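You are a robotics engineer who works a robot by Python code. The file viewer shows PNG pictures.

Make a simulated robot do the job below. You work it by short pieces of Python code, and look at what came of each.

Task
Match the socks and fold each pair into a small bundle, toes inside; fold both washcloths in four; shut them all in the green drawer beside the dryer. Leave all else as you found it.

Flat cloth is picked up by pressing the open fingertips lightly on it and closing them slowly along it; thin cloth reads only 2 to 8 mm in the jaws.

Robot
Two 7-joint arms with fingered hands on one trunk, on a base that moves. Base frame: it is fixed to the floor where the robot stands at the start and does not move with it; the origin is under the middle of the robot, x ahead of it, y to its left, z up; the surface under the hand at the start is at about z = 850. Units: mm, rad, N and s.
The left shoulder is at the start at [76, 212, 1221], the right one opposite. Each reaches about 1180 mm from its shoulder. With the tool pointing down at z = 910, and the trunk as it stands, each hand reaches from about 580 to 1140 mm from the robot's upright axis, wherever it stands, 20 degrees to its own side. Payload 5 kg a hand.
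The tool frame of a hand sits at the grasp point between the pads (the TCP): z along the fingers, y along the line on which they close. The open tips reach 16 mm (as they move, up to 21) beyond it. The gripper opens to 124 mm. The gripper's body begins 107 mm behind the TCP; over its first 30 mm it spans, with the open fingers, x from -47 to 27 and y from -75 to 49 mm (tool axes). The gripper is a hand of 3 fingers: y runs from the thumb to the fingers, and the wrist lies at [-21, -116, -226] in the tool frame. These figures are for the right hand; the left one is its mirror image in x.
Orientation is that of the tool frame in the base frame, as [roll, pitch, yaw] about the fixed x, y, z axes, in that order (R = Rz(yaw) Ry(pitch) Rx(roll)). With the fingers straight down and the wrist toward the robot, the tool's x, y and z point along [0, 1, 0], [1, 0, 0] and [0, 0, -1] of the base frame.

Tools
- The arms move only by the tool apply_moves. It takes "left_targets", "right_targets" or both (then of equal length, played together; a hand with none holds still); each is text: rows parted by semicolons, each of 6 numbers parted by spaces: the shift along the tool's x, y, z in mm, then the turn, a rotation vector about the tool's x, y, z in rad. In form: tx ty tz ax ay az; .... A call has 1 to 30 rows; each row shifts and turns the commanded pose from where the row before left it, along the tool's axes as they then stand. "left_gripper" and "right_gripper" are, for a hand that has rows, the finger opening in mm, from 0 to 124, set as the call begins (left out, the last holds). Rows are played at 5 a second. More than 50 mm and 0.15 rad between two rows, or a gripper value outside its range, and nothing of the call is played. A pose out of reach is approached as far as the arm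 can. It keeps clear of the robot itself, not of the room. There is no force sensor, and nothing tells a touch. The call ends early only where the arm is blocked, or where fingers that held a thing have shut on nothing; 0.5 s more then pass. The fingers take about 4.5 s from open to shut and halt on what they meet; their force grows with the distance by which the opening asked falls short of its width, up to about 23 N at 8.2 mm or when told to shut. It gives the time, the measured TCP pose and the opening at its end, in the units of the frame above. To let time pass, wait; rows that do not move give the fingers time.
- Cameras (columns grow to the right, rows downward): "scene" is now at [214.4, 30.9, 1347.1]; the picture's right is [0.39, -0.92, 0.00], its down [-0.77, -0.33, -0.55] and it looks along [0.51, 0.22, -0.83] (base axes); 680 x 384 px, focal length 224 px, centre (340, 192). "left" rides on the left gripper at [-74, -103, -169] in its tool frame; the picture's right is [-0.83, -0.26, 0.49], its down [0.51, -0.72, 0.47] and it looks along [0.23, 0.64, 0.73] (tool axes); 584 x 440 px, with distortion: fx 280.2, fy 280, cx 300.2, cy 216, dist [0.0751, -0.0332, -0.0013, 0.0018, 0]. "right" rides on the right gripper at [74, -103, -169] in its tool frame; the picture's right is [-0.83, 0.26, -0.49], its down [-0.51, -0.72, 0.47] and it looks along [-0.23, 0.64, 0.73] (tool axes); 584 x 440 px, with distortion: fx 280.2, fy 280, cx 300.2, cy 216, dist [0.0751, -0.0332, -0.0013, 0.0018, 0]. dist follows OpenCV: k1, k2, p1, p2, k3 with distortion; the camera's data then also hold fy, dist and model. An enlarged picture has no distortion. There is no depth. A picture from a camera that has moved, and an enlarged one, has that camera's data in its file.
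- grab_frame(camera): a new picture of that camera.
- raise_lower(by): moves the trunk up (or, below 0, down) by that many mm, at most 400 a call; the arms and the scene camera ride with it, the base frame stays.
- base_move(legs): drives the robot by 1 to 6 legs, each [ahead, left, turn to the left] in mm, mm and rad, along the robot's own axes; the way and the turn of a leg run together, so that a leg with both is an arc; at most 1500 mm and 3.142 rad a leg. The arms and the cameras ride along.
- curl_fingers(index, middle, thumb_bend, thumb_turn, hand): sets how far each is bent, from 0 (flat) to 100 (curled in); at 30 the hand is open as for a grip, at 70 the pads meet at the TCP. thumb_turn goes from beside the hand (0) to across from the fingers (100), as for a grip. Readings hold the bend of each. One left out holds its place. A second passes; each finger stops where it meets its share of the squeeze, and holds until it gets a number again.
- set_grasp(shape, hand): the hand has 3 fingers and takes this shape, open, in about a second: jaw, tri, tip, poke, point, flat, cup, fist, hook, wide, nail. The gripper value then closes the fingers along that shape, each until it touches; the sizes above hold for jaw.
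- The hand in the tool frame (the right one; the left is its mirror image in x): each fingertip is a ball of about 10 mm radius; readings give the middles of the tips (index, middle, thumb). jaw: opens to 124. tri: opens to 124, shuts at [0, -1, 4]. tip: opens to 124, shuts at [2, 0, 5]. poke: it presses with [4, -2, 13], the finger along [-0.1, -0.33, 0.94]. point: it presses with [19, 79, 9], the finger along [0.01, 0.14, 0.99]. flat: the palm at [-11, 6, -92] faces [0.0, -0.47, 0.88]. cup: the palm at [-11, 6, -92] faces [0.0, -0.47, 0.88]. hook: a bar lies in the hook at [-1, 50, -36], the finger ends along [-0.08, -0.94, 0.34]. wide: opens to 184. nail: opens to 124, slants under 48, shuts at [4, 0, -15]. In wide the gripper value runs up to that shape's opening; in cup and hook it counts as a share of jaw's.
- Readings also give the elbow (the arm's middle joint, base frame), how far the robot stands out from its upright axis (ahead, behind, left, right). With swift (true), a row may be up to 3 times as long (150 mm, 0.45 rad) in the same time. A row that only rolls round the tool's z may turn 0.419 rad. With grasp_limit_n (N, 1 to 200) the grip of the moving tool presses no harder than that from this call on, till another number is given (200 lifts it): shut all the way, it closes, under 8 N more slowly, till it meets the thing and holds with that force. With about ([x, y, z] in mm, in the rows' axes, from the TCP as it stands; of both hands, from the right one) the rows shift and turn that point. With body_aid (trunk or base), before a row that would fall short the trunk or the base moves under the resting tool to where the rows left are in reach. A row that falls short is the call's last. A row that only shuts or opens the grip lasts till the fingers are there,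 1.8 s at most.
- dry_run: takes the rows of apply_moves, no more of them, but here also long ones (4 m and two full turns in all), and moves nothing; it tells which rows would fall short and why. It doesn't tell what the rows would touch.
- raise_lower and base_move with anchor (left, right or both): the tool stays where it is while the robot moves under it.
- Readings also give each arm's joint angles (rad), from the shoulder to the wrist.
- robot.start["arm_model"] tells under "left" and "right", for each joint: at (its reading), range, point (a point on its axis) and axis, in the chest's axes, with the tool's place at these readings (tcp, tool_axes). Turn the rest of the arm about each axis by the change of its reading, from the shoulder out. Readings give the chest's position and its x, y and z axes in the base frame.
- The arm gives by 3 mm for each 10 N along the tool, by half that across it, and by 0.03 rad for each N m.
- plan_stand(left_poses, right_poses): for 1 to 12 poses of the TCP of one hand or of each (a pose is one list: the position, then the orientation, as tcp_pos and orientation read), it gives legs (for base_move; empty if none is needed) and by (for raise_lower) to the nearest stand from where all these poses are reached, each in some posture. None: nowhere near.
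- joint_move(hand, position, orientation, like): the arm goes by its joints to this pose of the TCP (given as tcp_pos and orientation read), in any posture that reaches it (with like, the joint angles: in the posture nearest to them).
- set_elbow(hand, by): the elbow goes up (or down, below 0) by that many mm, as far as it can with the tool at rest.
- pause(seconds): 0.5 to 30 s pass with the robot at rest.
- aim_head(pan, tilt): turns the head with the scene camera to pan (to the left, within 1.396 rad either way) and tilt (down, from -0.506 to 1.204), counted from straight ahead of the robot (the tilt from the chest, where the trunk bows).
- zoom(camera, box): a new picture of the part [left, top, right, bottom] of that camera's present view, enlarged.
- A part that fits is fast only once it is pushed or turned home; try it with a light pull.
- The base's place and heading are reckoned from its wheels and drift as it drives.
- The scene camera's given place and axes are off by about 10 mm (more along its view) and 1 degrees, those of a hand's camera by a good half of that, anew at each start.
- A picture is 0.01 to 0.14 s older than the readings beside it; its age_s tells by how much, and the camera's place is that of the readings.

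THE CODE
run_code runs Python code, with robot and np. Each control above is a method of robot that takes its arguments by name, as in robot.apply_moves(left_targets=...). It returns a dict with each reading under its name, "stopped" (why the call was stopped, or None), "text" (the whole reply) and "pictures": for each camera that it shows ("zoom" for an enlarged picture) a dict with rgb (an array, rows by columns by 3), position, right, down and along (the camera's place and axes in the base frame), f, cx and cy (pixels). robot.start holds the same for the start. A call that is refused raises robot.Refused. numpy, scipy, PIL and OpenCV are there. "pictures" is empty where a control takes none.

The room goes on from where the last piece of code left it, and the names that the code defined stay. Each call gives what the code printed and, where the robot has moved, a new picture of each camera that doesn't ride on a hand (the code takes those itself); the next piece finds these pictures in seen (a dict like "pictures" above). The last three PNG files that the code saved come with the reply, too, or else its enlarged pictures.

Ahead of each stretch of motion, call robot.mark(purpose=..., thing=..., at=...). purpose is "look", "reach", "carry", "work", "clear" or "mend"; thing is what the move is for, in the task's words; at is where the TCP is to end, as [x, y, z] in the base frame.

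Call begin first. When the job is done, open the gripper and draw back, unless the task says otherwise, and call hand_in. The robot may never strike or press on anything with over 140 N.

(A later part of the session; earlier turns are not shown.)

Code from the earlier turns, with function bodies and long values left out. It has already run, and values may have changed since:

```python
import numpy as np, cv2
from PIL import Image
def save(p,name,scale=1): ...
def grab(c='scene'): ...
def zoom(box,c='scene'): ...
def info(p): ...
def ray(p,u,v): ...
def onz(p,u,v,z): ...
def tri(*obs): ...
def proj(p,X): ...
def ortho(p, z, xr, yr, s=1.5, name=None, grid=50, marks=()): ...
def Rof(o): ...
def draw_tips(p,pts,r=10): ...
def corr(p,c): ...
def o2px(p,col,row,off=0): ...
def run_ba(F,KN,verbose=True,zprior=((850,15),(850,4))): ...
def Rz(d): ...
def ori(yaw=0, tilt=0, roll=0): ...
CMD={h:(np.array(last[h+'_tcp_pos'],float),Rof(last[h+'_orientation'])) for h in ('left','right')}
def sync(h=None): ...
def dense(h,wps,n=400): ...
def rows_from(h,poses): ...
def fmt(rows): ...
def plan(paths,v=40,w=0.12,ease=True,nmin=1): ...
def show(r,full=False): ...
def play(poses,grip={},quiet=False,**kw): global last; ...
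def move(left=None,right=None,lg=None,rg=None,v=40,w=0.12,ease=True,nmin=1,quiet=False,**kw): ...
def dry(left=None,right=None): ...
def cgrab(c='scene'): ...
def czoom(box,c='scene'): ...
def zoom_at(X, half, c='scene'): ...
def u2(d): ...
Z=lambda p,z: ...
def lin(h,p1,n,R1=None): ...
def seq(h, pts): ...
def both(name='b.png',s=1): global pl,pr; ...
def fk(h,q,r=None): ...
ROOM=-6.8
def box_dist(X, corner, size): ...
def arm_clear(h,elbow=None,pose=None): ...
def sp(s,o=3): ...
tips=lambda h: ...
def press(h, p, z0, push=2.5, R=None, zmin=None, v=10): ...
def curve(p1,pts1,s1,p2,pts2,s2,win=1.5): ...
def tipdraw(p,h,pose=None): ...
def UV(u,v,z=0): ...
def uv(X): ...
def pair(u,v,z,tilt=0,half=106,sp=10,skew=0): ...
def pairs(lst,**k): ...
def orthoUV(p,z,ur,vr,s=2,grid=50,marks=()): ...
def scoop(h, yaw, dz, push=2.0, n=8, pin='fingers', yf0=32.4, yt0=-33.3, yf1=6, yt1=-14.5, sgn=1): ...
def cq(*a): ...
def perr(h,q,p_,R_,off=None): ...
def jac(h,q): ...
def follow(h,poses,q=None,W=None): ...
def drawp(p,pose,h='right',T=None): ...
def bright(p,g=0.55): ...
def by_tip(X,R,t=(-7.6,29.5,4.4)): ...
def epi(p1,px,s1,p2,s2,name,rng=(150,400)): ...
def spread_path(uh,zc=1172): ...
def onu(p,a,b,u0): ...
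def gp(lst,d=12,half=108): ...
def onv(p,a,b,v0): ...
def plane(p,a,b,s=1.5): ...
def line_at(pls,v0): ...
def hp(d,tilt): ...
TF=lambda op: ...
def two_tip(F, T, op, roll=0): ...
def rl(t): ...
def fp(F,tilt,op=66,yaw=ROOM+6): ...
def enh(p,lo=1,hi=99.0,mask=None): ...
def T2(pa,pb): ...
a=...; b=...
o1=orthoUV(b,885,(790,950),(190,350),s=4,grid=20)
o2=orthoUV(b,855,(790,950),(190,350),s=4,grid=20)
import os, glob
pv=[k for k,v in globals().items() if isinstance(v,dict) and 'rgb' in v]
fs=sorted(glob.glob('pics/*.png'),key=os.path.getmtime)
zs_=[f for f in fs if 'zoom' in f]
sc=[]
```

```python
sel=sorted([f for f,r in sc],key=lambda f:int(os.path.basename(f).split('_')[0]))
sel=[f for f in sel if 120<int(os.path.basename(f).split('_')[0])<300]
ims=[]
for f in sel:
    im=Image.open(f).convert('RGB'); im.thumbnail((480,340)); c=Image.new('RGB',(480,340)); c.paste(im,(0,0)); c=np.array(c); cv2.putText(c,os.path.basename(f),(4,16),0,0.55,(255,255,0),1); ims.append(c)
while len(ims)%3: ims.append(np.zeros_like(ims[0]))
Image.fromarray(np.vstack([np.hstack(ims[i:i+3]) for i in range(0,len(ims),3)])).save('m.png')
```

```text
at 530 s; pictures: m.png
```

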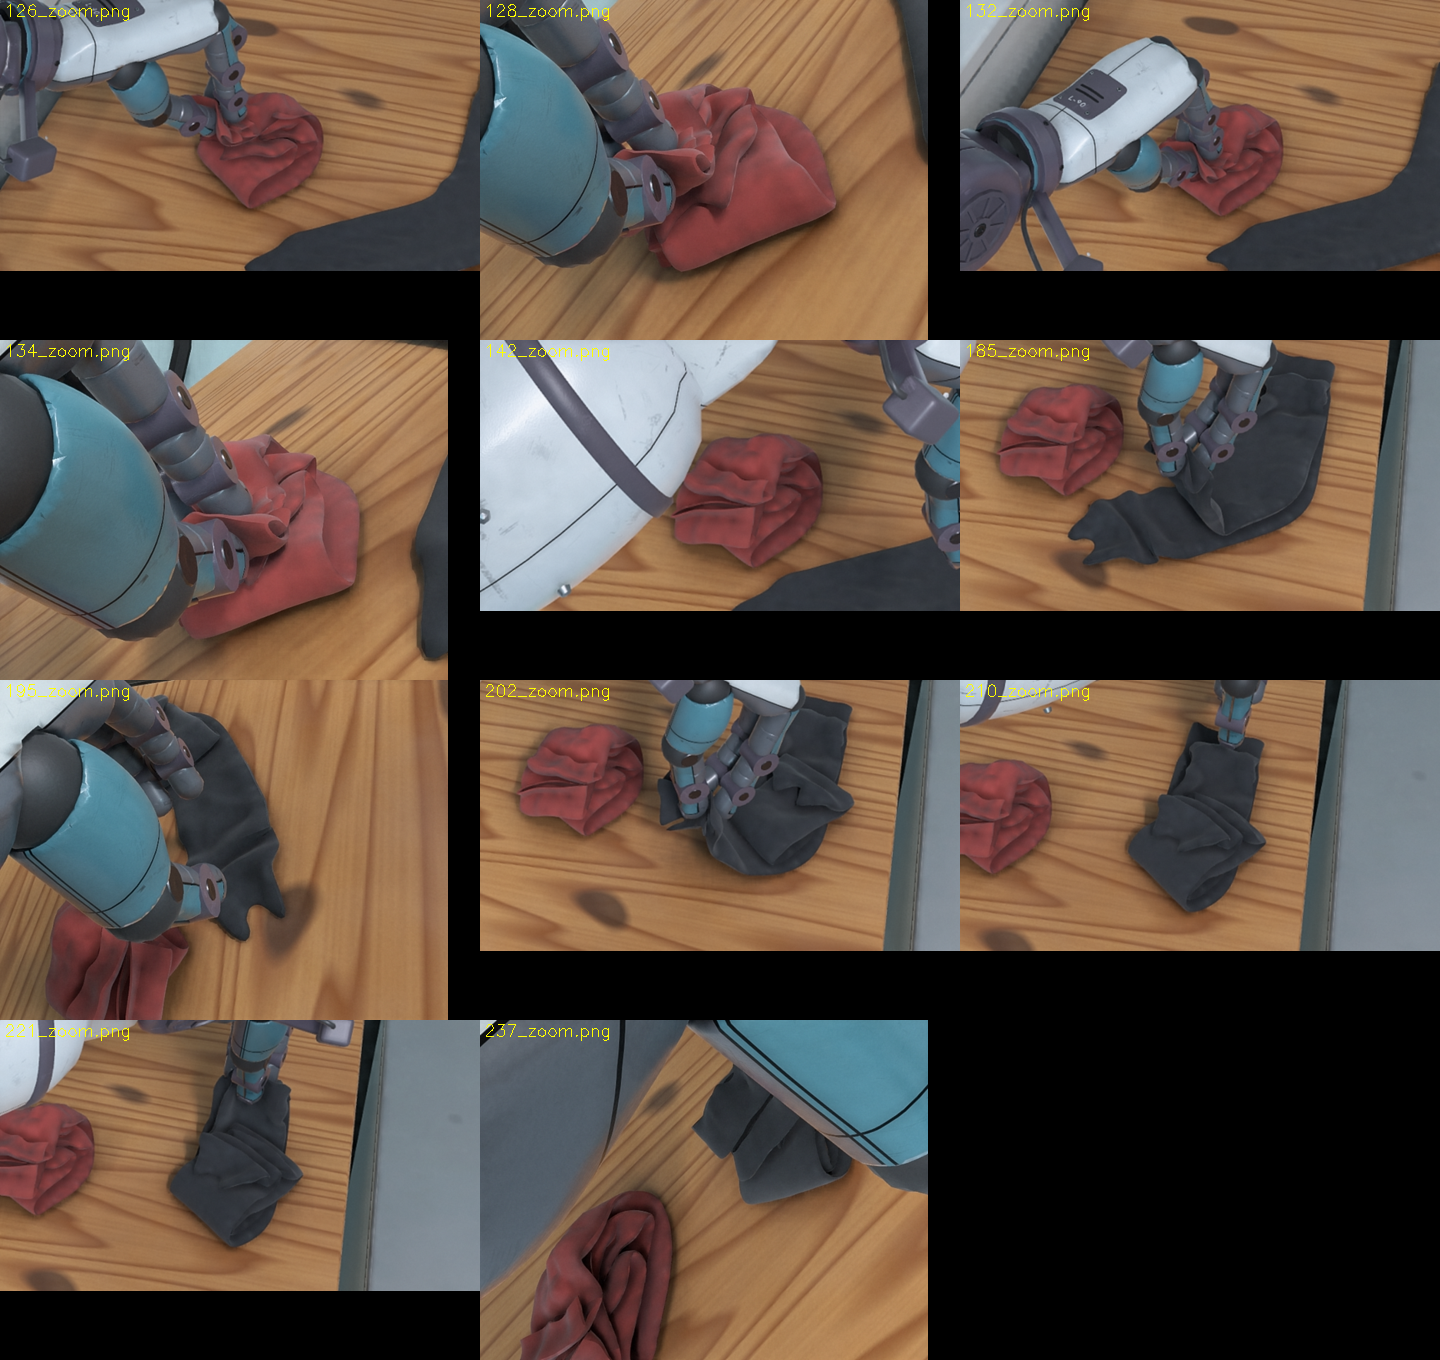

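```python
sel=sorted([f for f,r in sc],key=lambda f:int(os.path.basename(f).split('_')[0]))
sel=[f for f in sel if 60<int(os.path.basename(f).split('_')[0])<120]
ims=[]
for f in sel:
    im=Image.open(f).convert('RGB'); im.thumbnail((520,390)); c=Image.new('RGB',(520,390)); c.paste(im,(0,0)); c=np.array(c); cv2.putText(c,os.path.basename(f),(4,16),0,0.55,(255,255,0),1); ims.append(c)
while len(ims)%3: ims.append(np.zeros_like(ims[0]))
Image.fromarray(np.vstack([np.hstack(ims[i:i+3]) for i in range(0,len(ims),3)])).save('m.png')
```

```text
at 530 s; pictures: m.png
```

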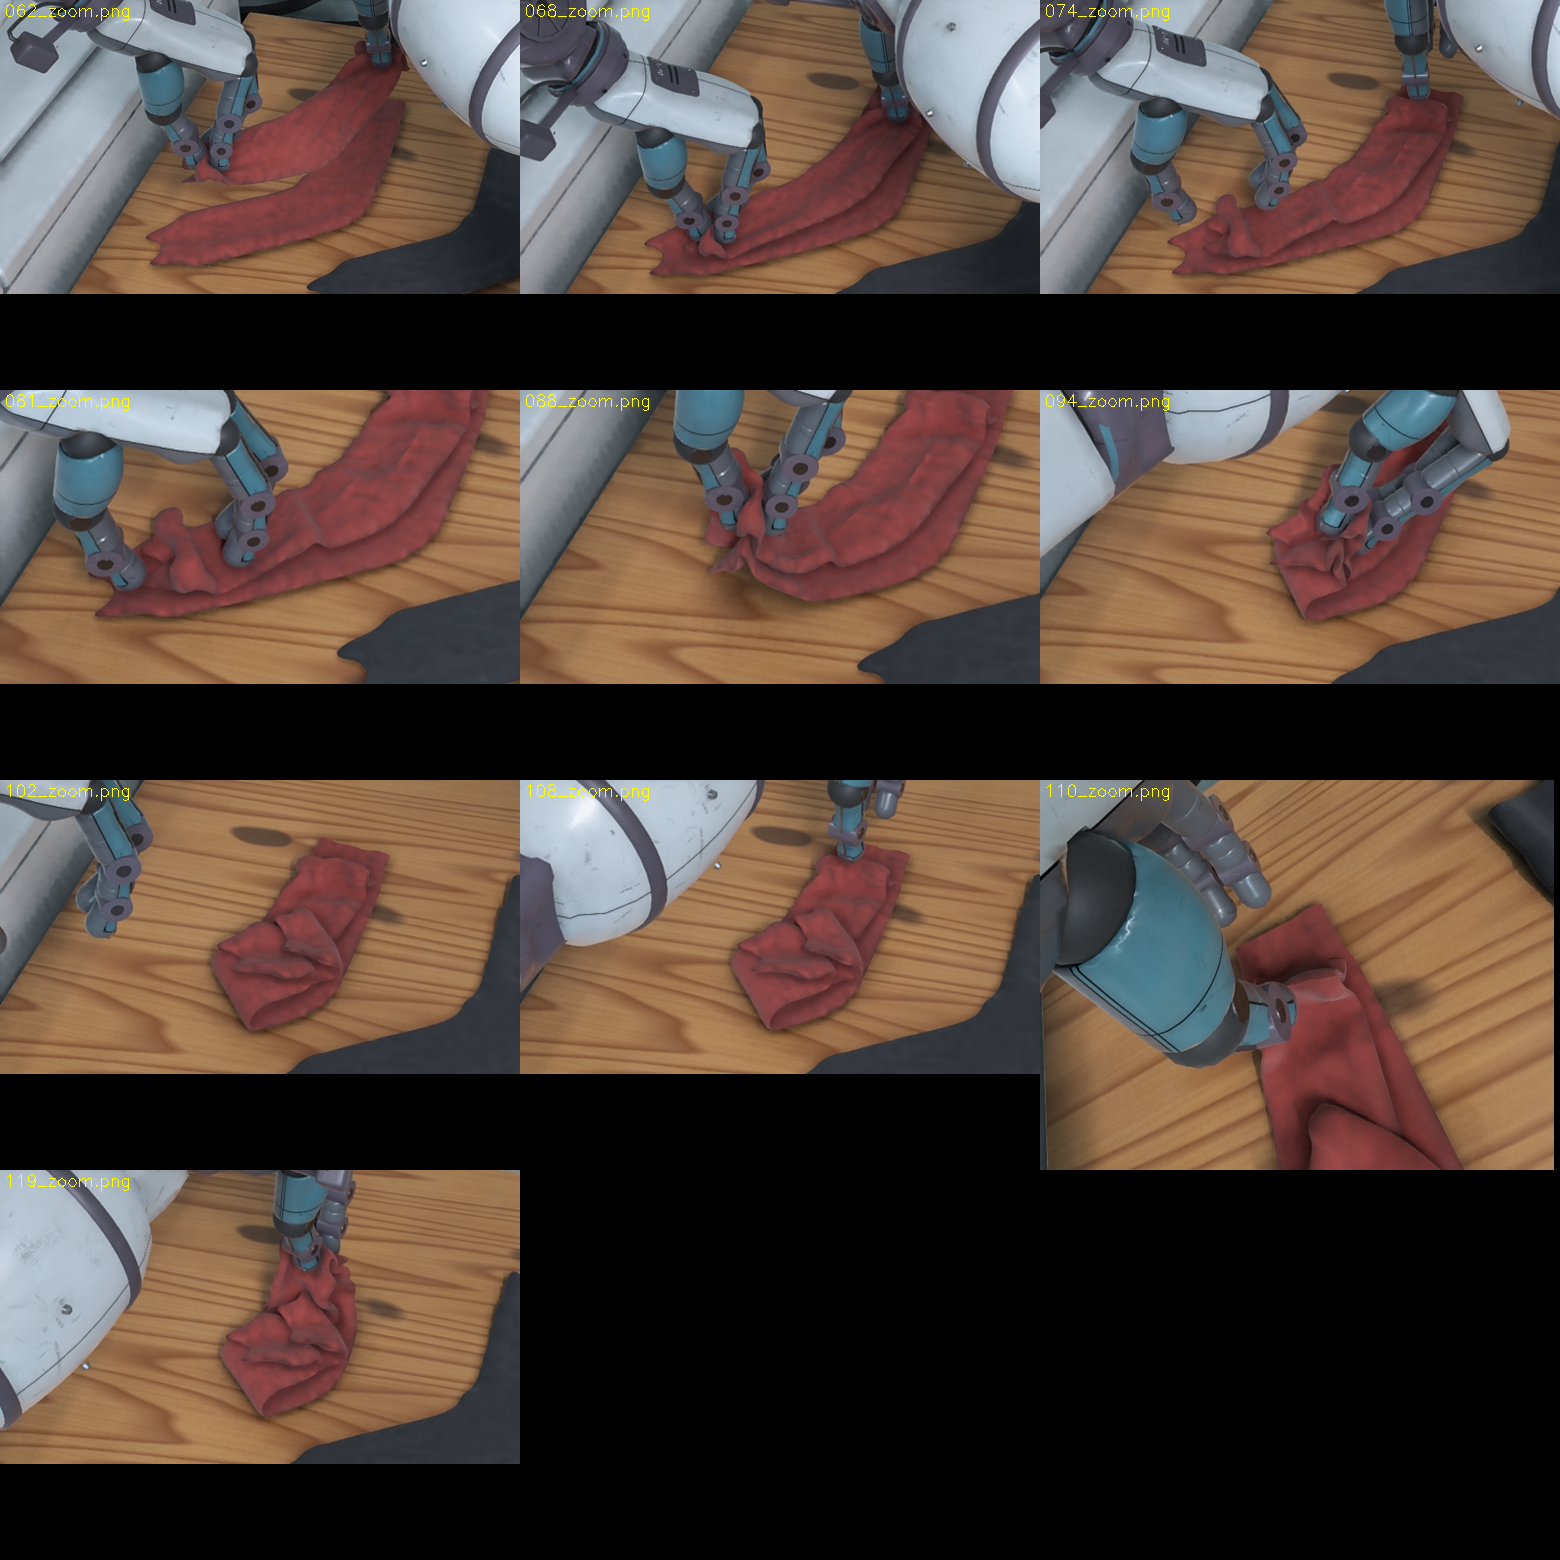

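```python
c=zoom_at(UV(500,260,630),190); save(bright(c,0.7),'c.png',1.5)
c2=zoom_at(UV(490,330,630),105); save(bright(c2,0.7),'c2.png',1.5)
Image.fromarray(orthoUV(bright(c,0.7),625,(320,760),(20,450),s=2,grid=50)).save('o.png')
```

```text
at 530 s; pictures: c.png, c2.png, o.png
```

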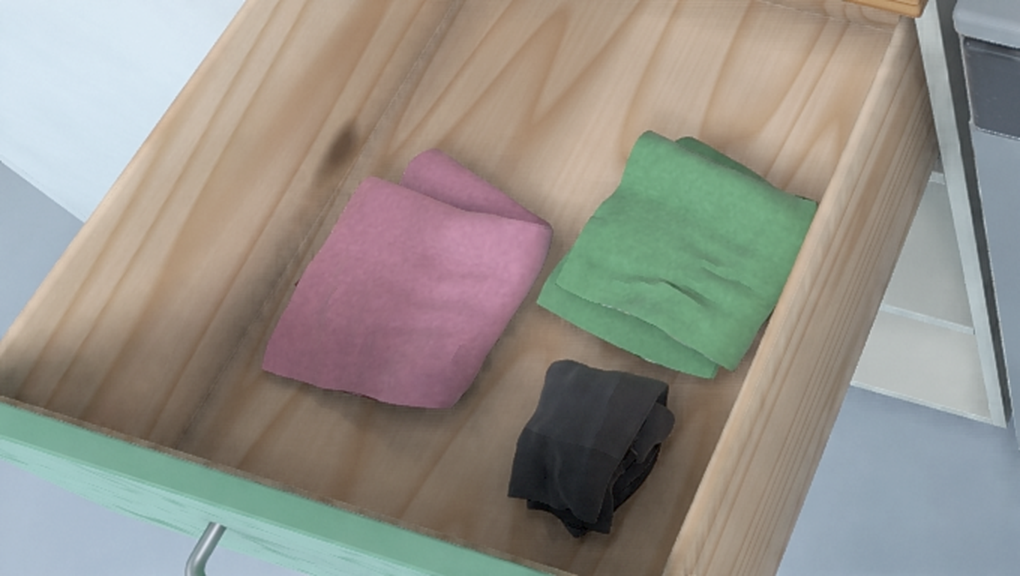

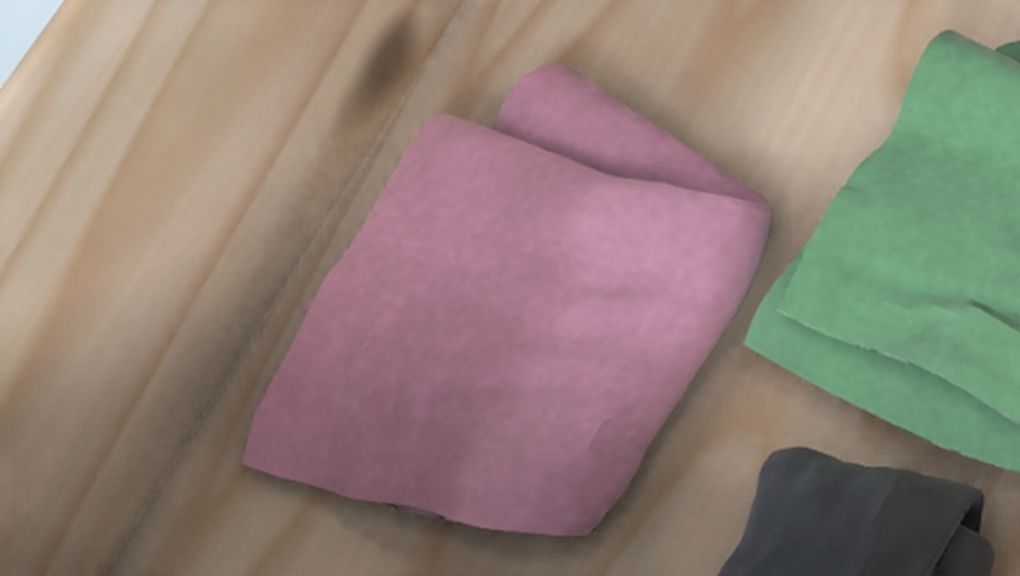

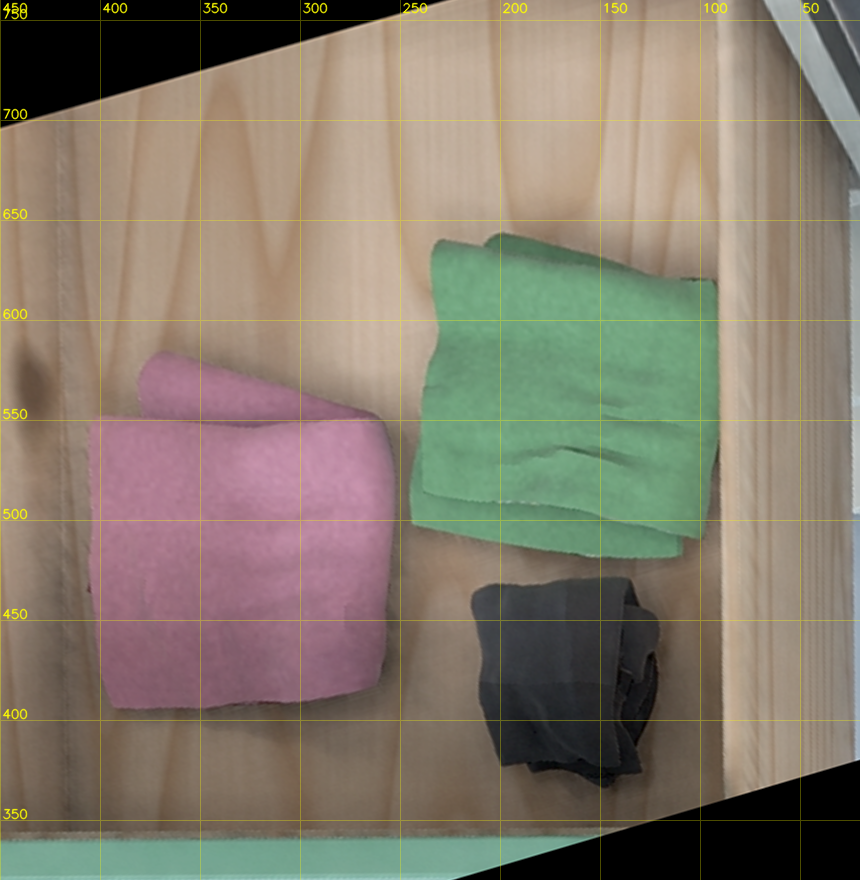

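```python
T0=UV(793,270,865); F0=UV(886,268,903)
op0=np.linalg.norm(F0-T0)-20.6; P0,R0_=two_tip(F0,T0,op0); print(op0,uv(P0))
w=[(P0+UV(4,0,48),R0_),(P0,R0_)]
d=dry(left=w)
if 'every row is in reach' in d['text']:
    robot.mark(purpose="reach",thing="red socks' cuffs",at=[float(x) for x in P0])
    r=move(left=w[:1],lg=round(op0),v=40,quiet=True,grasp_limit_n=200)
    r=move(left=w[1:],v=15)
    print([uv(t).round(0) for t in tips('left')])
    b=zoom_at(UV(850,264,875),85,'left'); save(bright(b,0.75),'b.png',1.5)
    a=zoom_at(UV(850,264,875),80); save(bright(a,0.7),'a.png',1.5)
```

```text
79.88382954485749 [837.8 267.5 888.2]
every row is in reach
left fingertips at the last pose, as now bent (base frame): [[921.0, 150.0, 905.0], [924.0, 173.0, 905.0], [808.0, 174.0, 860.0]]
t=534.6 stopped=None
 l: [863.8, 166.2, 886.6] err [0.2, -0.3, -1.6] [0.0, -0.001, -0.001] open 80.0 tips [[-8.6, 48.6, 4.4], [15.4, 50.3, 4.1], [-0.2, -50.4, 3.9]] elb [284.2, 378.0, 1179.1]
 r: [635.3, -760.0, 1080.4] err [0.9, 0.5, 0.4] [-0.0, -0.001, -0.004] open 27.2 tips [[9.4, 22.6, 5.3], [-14.6, 22.9, 3.9], [0.1, -24.1, 4.0]] elb [83.1, -885.9, 1119.9]
  ! left joints allow a turn about the tool's z of: [0.175, -2.793]
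[array([884., 258., 901.]), array([886., 282., 902.]), array([793., 268., 864.])]
at 535 s; pictures: scene, b.png, a.png
```

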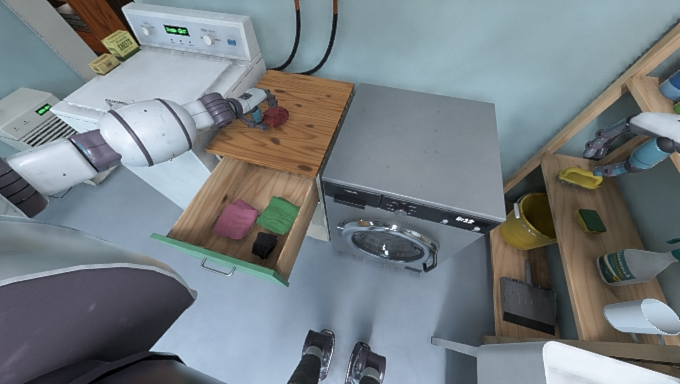

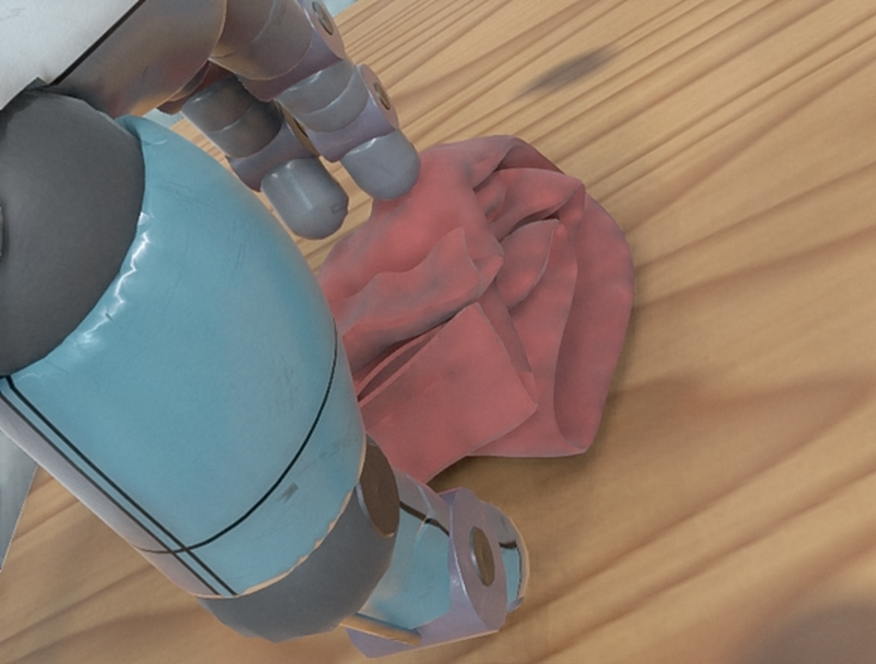

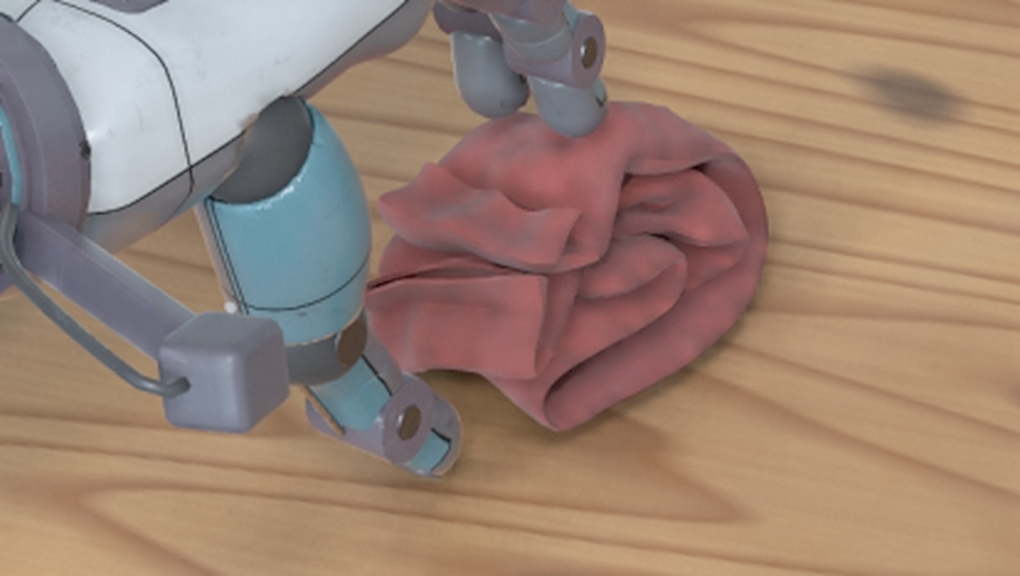

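```python
def sweep_pose(op,Fz,T=T0,vF=268):
    d=op+20.6; du=np.sqrt(d*d-(Fz-T[2])**2); t=uv(T)
    return two_tip(UV(t[0]+du,vF,Fz),T,op)
ops=[78,73,67,61,56,50,45,40,37,36]; zs_=[897,892,890,889,888,887,886,885,885,885]
ps_=[sweep_pose(o,z) for o,z in zip(ops,zs_)]
robot.mark(purpose="work",thing="red socks' cuffs",at=[float(x) for x in ps_[-1][0]])
r=play({'left':ps_},{'left':36})
print([uv(t).round(0) for t in tips('left')])
b=zoom_at(UV(850,264,875),85,'left'); save(bright(b,0.75),'b.png',1.5)
a=zoom_at(UV(850,264,875),80); save(bright(a,0.7),'a.png',1.5)
```

```text
t=537.1 stopped=None
 l: [844.2, 168.9, 877.6] err [0.4, 0.1, -1.6] [0.005, -0.001, -0.004] open 36.2 tips [[-8.0, 28.2, 5.1], [15.4, 27.5, 5.1], [0.3, -29.0, 3.6]] elb [276.0, 385.1, 1189.1]
 r: [635.3, -760.1, 1080.0] err [0.9, 0.4, 0.0] [-0.0, -0.001, -0.004] open 27.2 tips [[9.4, 22.6, 5.3], [-14.6, 22.9, 3.9], [0.1, -24.1, 4.0]] elb [83.1, -885.9, 1119.9]
  ! left joints allow a turn about the tool's z of: [0.175, -2.793]
[array([846., 259., 883.]), array([846., 282., 882.]), array([792., 269., 864.])]
at 538 s; pictures: scene, b.png, a.png
```

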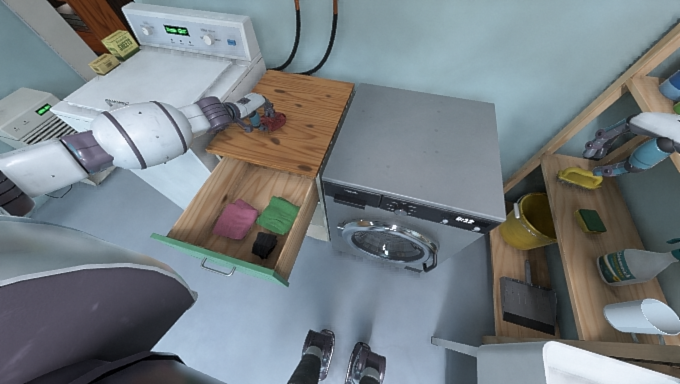

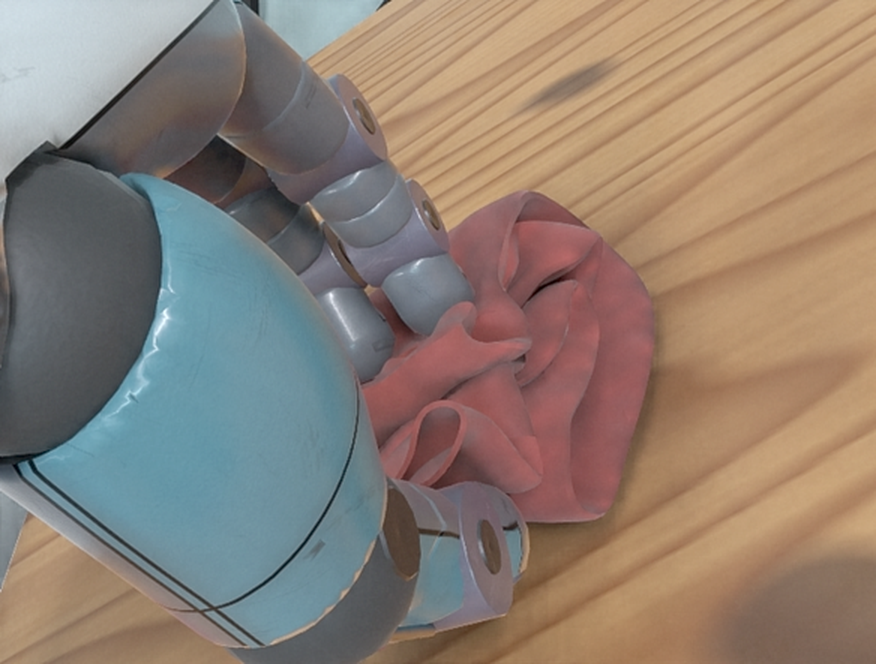

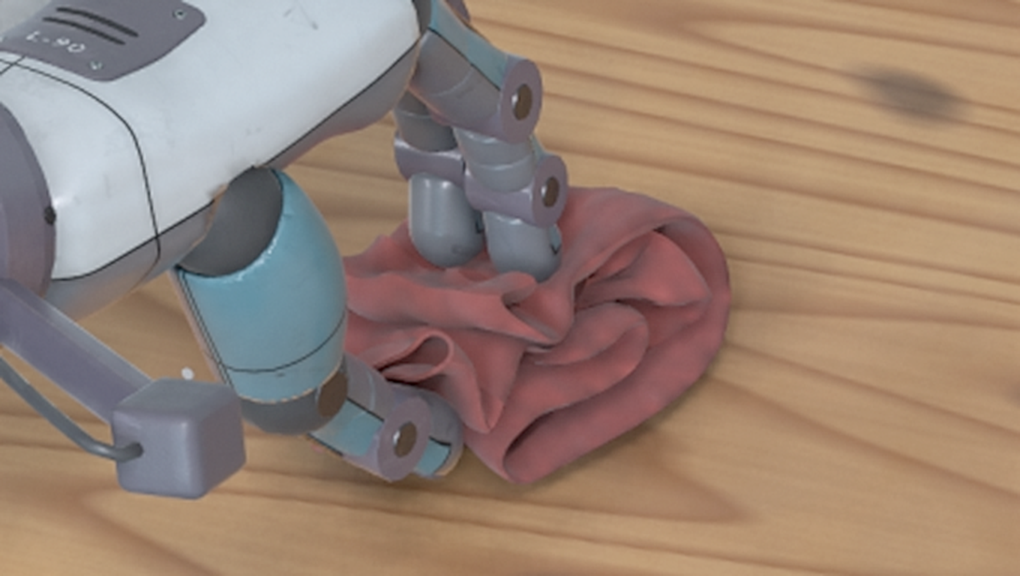

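```python
P,R=CMD['left']
robot.mark(purpose="work",thing="red socks' cuffs",at=[float(x) for x in P+UV(-70,0,20)])
r=move(left=[(P+UV(-12,0,6),R),(P+UV(-30,0,6),R),(P+UV(-48,0,2),R),(P+UV(-66,0,4),R),(P+UV(-82,0,22),R)],v=11)
print([uv(t).round(0) for t in tips('left')])
b=zoom_at(UV(830,264,875),85,'left'); save(bright(b,0.75),'b.png',1.5)
a=zoom_at(UV(830,264,875),80); save(bright(a,0.7),'a.png',1.5)
```

```text
t=540.4 stopped=None
 l: [763.0, 178.5, 900.1] err [0.6, -0.1, -1.1] [0.003, -0.003, 0.002] open 36.2 tips [[-8.0, 28.2, 5.1], [15.4, 27.5, 5.1], [0.3, -29.0, 3.6]] elb [223.0, 418.1, 1249.9]
 r: [635.4, -760.0, 1080.1] err [1.0, 0.5, 0.1] [-0.0, -0.001, -0.004] open 27.2 tips [[9.4, 22.6, 5.3], [-14.6, 22.9, 3.9], [0.1, -24.1, 4.0]] elb [83.0, -886.0, 1119.1]
  ! left joints allow a turn about the tool's z of: [0.175, -2.618]
[array([764., 258., 905.]), array([765., 282., 905.]), array([711., 269., 887.])]
at 541 s; pictures: scene, b.png, a.png
```

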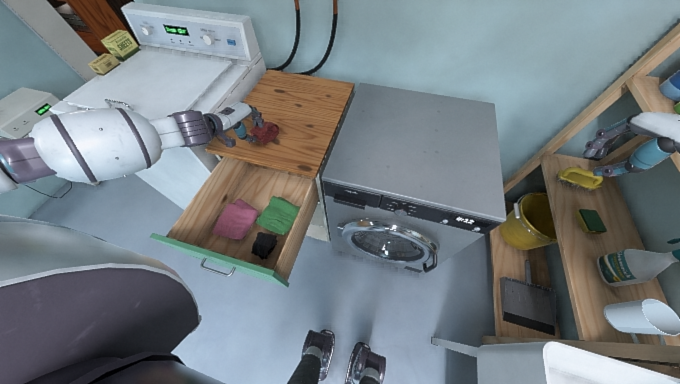

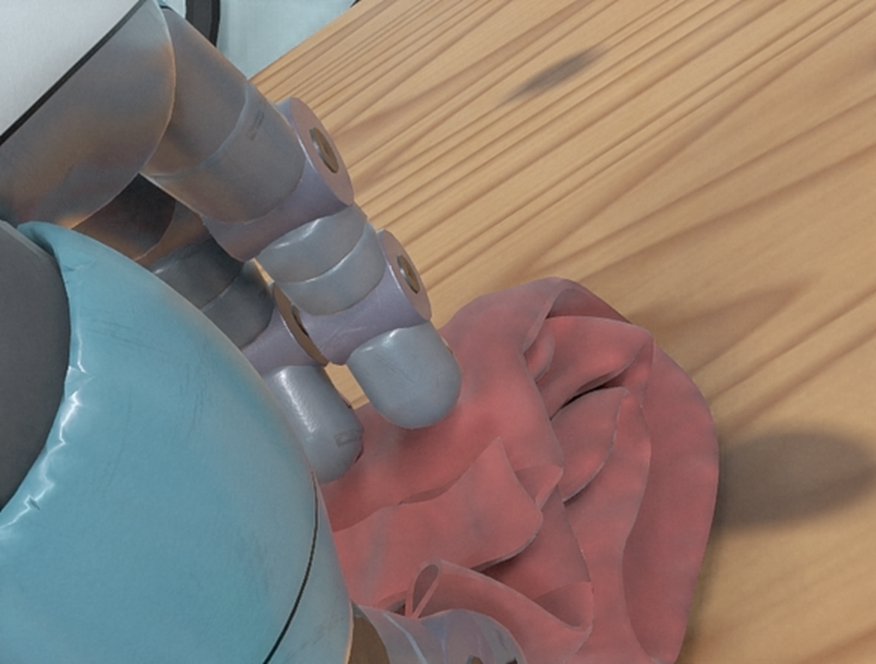

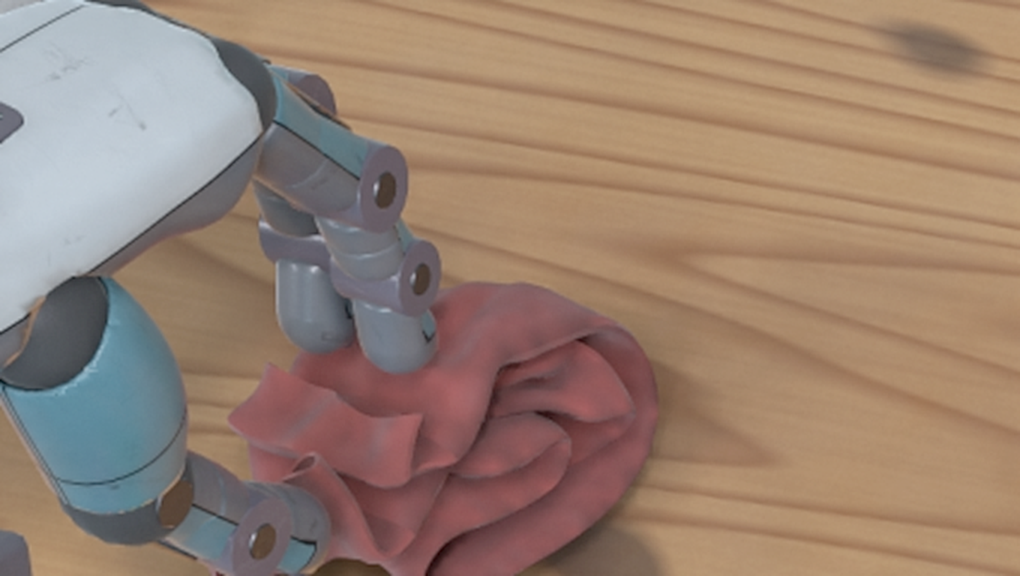

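```python
b=zoom_at(UV(755,255,880),70,'left'); save(bright(b,0.75),'b.png',1.5)
a=zoom_at(UV(760,262,875),72); save(bright(a,0.7),'a.png',1.5)
```

```text
at 541 s; pictures: b.png, a.png
```

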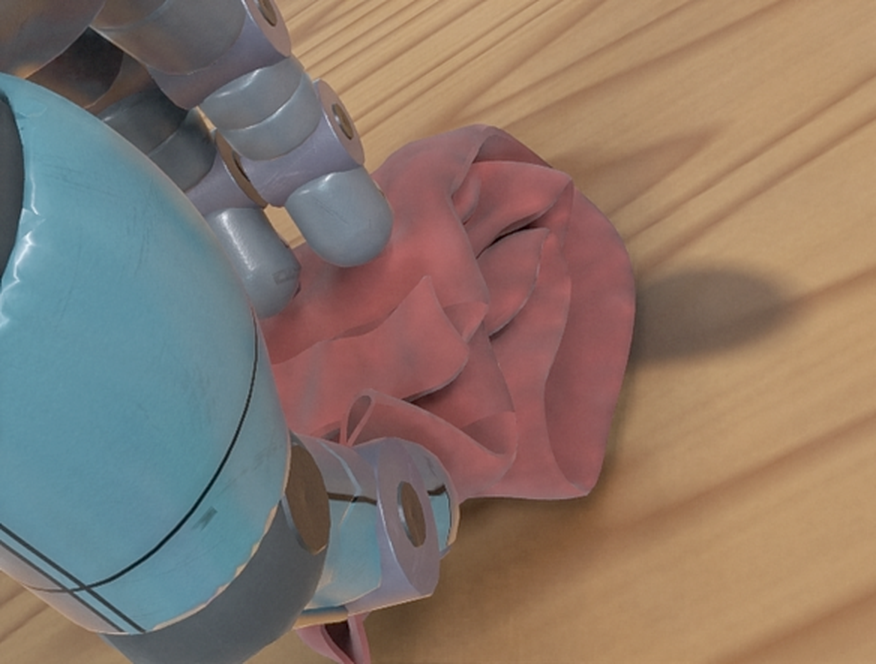

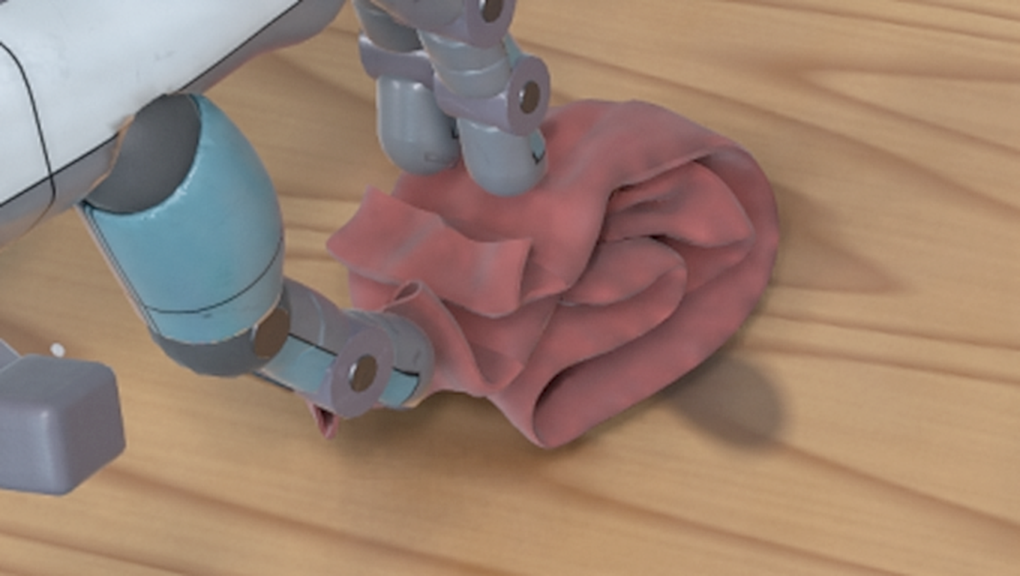

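```python
for n,pa,pb in [('top cuff end right',(531,239),(428,277)),('index tip',(505,157),(350,223)),('top cuff fold right',(515,312),(466,365)),('low cuff top',(415,283),(368,390)),('low cuff left corner',(327,438),(365,660)),('bottom front right',(545,447),(588,495)),('toe bit',(752,233),(572,180))]:
    print(n,T2(pa,pb))
print(uv(onz(a,372/1.5,186/1.5,900)),uv(onz(a,440/1.5,217/1.5,900)),uv(onz(a,478/1.5,243/1.5,897)))
```

```text
top cuff end right (array([761., 251., 894.]), [2.2, 2.2])
index tip (array([775., 261., 905.]), [2.1, 2.1])
top cuff fold right (array([746., 252., 882.]), [2.6, 2.6])
low cuff top (array([733., 266., 900.]), [2.5, 2.5])
low cuff left corner (array([706., 290., 868.]), [1.8, 1.8])
bottom front right (array([726., 243., 857.]), [2.7, 2.7])
toe bit (array([803., 219., 865.]), [2.9, 2.9])
[763.5 295.4 900. ] [758.2 273.7 900. ] [755.2 262.7 897. ]
at 541 s; pictures: none, as the robot has not moved
```

```python
P,R=CMD['left']
robot.mark(purpose="work",thing="red socks' cuffs",at=[float(x) for x in P+UV(-30,0,-5)])
r=move(left=[(P+UV(-6,0,-6),R),(P+UV(-18,0,-7),R),(P+UV(-32,0,-7),R)],v=9)
print([uv(t).round(0) for t in tips('left')])
b=zoom_at(UV(740,255,880),70,'left'); save(bright(b,0.75),'b.png',1.5)
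a=zoom_at(UV(750,262,875),72); save(bright(a,0.7),'a.png',1.5)
```

```text
t=542.3 stopped=None
 l: [730.5, 181.8, 892.8] err [-0.1, -0.5, -1.4] [0.003, -0.003, 0.002] open 36.2 tips [[-8.0, 28.2, 5.1], [15.4, 27.5, 5.1], [0.3, -29.0, 3.6]] elb [208.1, 425.0, 1272.0]
 r: [635.2, -760.0, 1080.1] err [0.8, 0.5, 0.1] [-0.0, -0.001, -0.004] open 27.2 tips [[9.4, 22.6, 5.3], [-14.6, 22.9, 3.9], [0.1, -24.1, 4.0]] elb [83.0, -886.0, 1119.1]
  ! left joints allow a turn about the tool's z of: [0.175, -2.618]
[array([732., 258., 898.]), array([732., 281., 898.]), array([678., 268., 879.])]
at 542 s; pictures: scene, b.png, a.png
```

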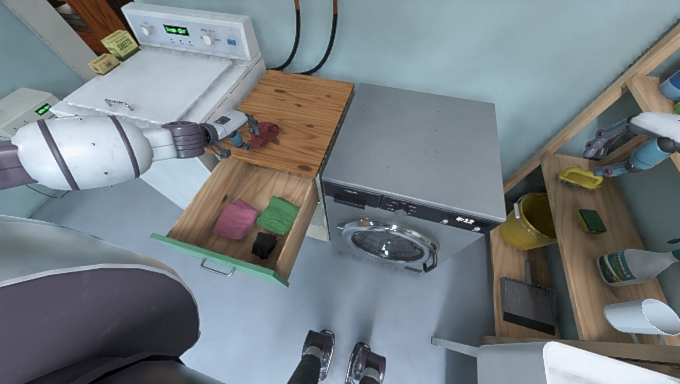

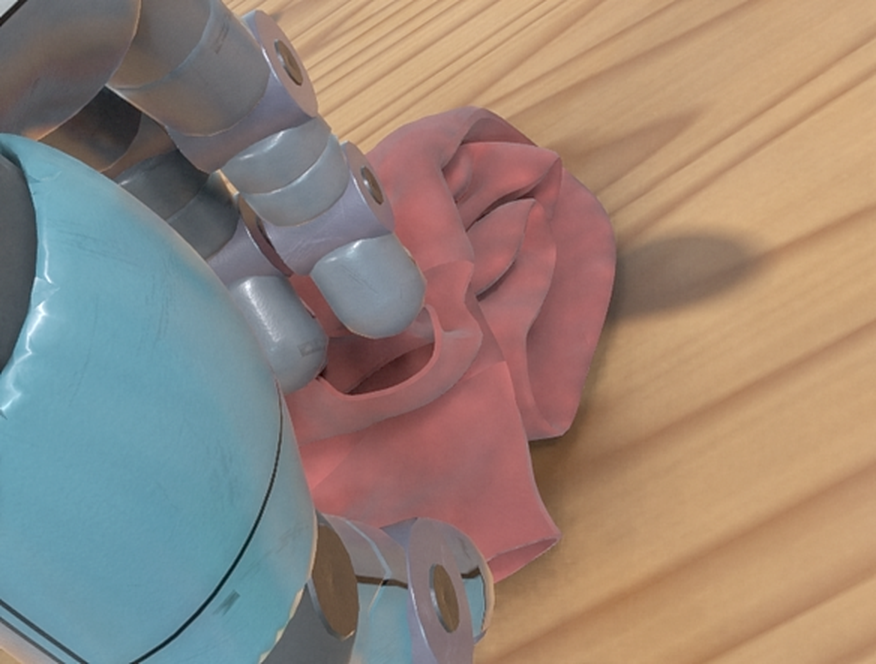

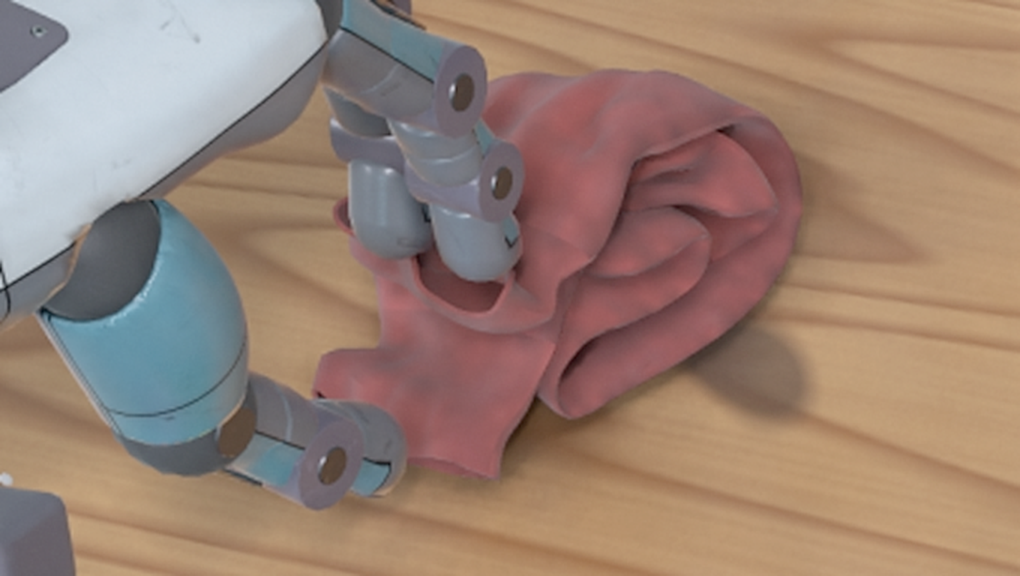

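```python
P,R=CMD['left']
robot.mark(purpose="work",thing="red socks' cuffs",at=[float(x) for x in P+UV(-40,0,20)])
r=move(left=[(P+UV(-12,0,-3),R),(P+UV(-26,0,-7),R),(P+UV(-38,0,-4),R),(P+UV(-44,0,20),R)],v=11)
print([uv(t).round(0) for t in tips('left')])
b=zoom_at(UV(745,255,870),80,'left'); save(bright(b,0.75),'b.png',1.5)
a=zoom_at(UV(750,262,875),76); save(bright(a,0.7),'a.png',1.5)
```

```text
t=544.2 stopped=None
 l: [687.2, 187.6, 912.8] err [0.3, 0.1, -1.4] [0.001, -0.003, -0.001] open 36.2 tips [[-8.0, 28.2, 5.1], [15.4, 27.5, 5.1], [0.3, -29.0, 3.6]] elb [205.0, 431.1, 1346.0]
 r: [635.3, -760.0, 1080.1] err [0.9, 0.5, 0.1] [-0.0, -0.001, -0.004] open 27.2 tips [[9.4, 22.6, 5.3], [-14.6, 22.9, 3.9], [0.1, -24.1, 4.0]] elb [83.0, -886.0, 1119.1]
  ! left joints allow a turn about the tool's z of: [5.061, -2.443]
[array([688., 259., 918.]), array([688., 282., 918.]), array([634., 269., 899.])]
at 544 s; pictures: scene, b.png, a.png
```

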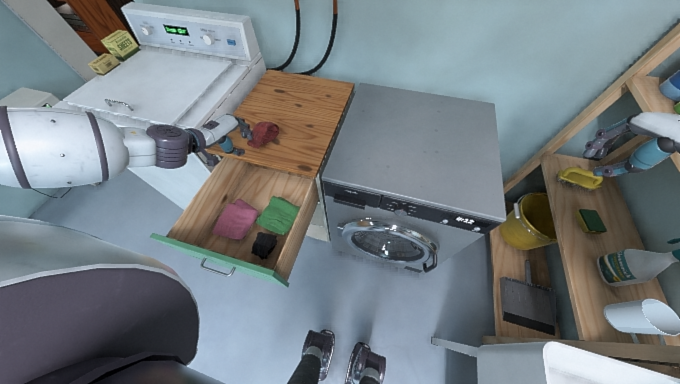

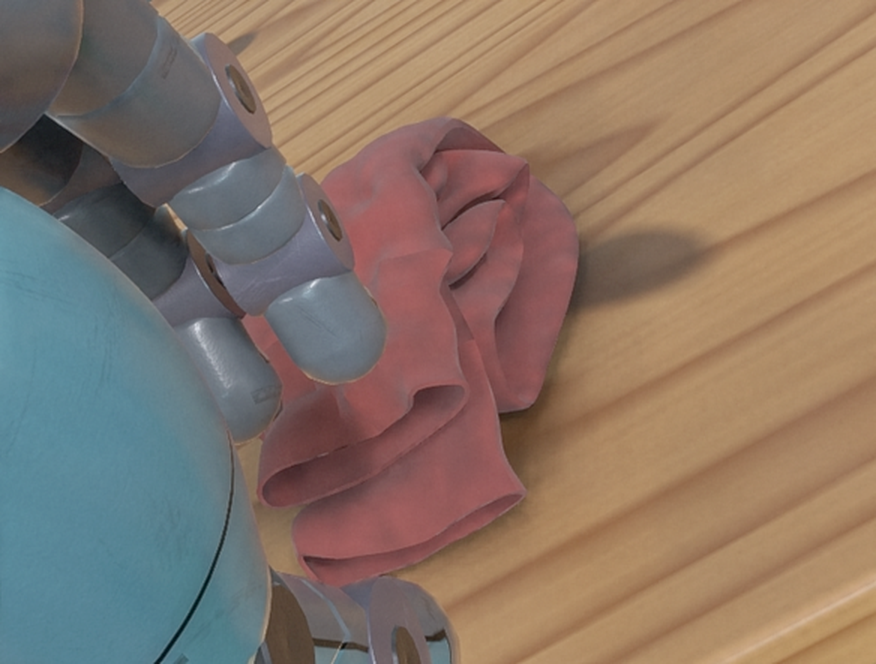

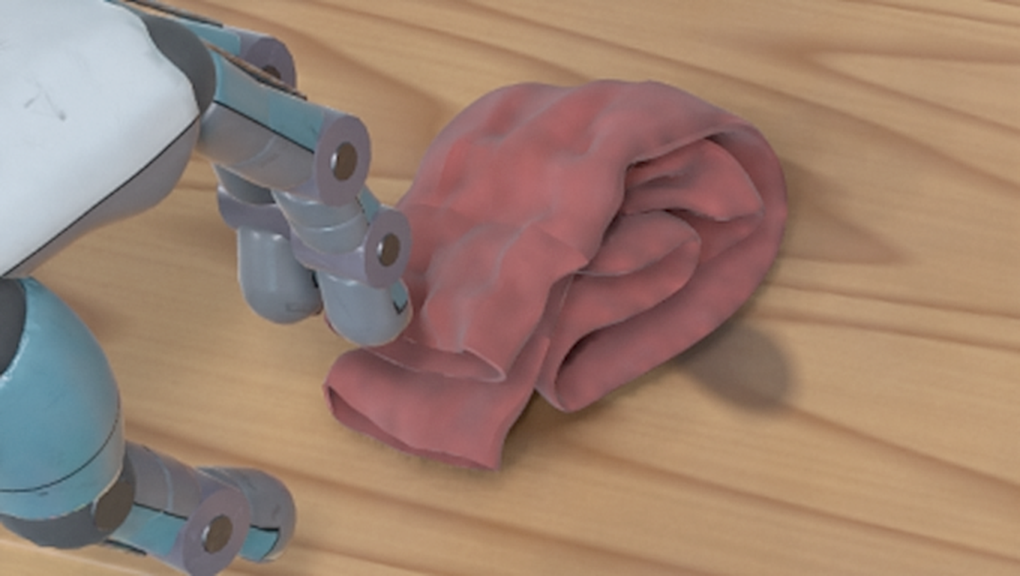

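```python
RR=ori(ROOM-80)
w=[(UV(725,268,950),ori(ROOM-35,10)),(UV(772,266,950),RR)]
d=dry(left=w)
if 'every row is in reach' in d['text']:
    robot.mark(purpose="reach",thing="red sock bundle",at=[float(x) for x in UV(765,262,864)])
    r=move(left=w,lg=108,v=30)
    b=zoom_at(UV(755,262,870),85,'left'); save(bright(b,0.75),'b.png',1.5)
    a=zoom_at(UV(755,262,875),76); save(bright(a,0.7),'a.png',1.5)
    o1=orthoUV(b,880,(670,840),(185,345),s=4,grid=20); o2=orthoUV(b,855,(670,840),(185,345),s=4,grid=20)
    Image.fromarray(np.hstack([o1,o2])).save('o.png')
```

```text
every row is in reach
left fingertips at the last pose, as now bent (base frame): [[792.0, 144.0, 944.0], [815.0, 145.0, 944.0], [797.0, 201.0, 945.0]]
t=548.0 stopped=None
 l: [798.4, 172.8, 948.6] err [0.3, 0.1, -1.4] [-0.004, 0.003, 0.001] open 110.0 tips [[-7.7, 64.8, 5.0], [15.7, 64.2, 5.4], [0.1, -65.3, 4.3]] elb [370.9, 316.0, 1147.0]
 r: [635.2, -760.0, 1080.2] err [0.8, 0.5, 0.2] [-0.0, -0.003, -0.004] open 27.2 tips [[9.4, 22.6, 5.3], [-14.6, 22.9, 3.9], [0.1, -24.1, 4.0]] elb [82.9, -886.0, 1120.1]
  ! left joints allow a turn about the tool's z of: [1.745, -4.014]
at 548 s; pictures: scene, b.png, a.png, o.png
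```

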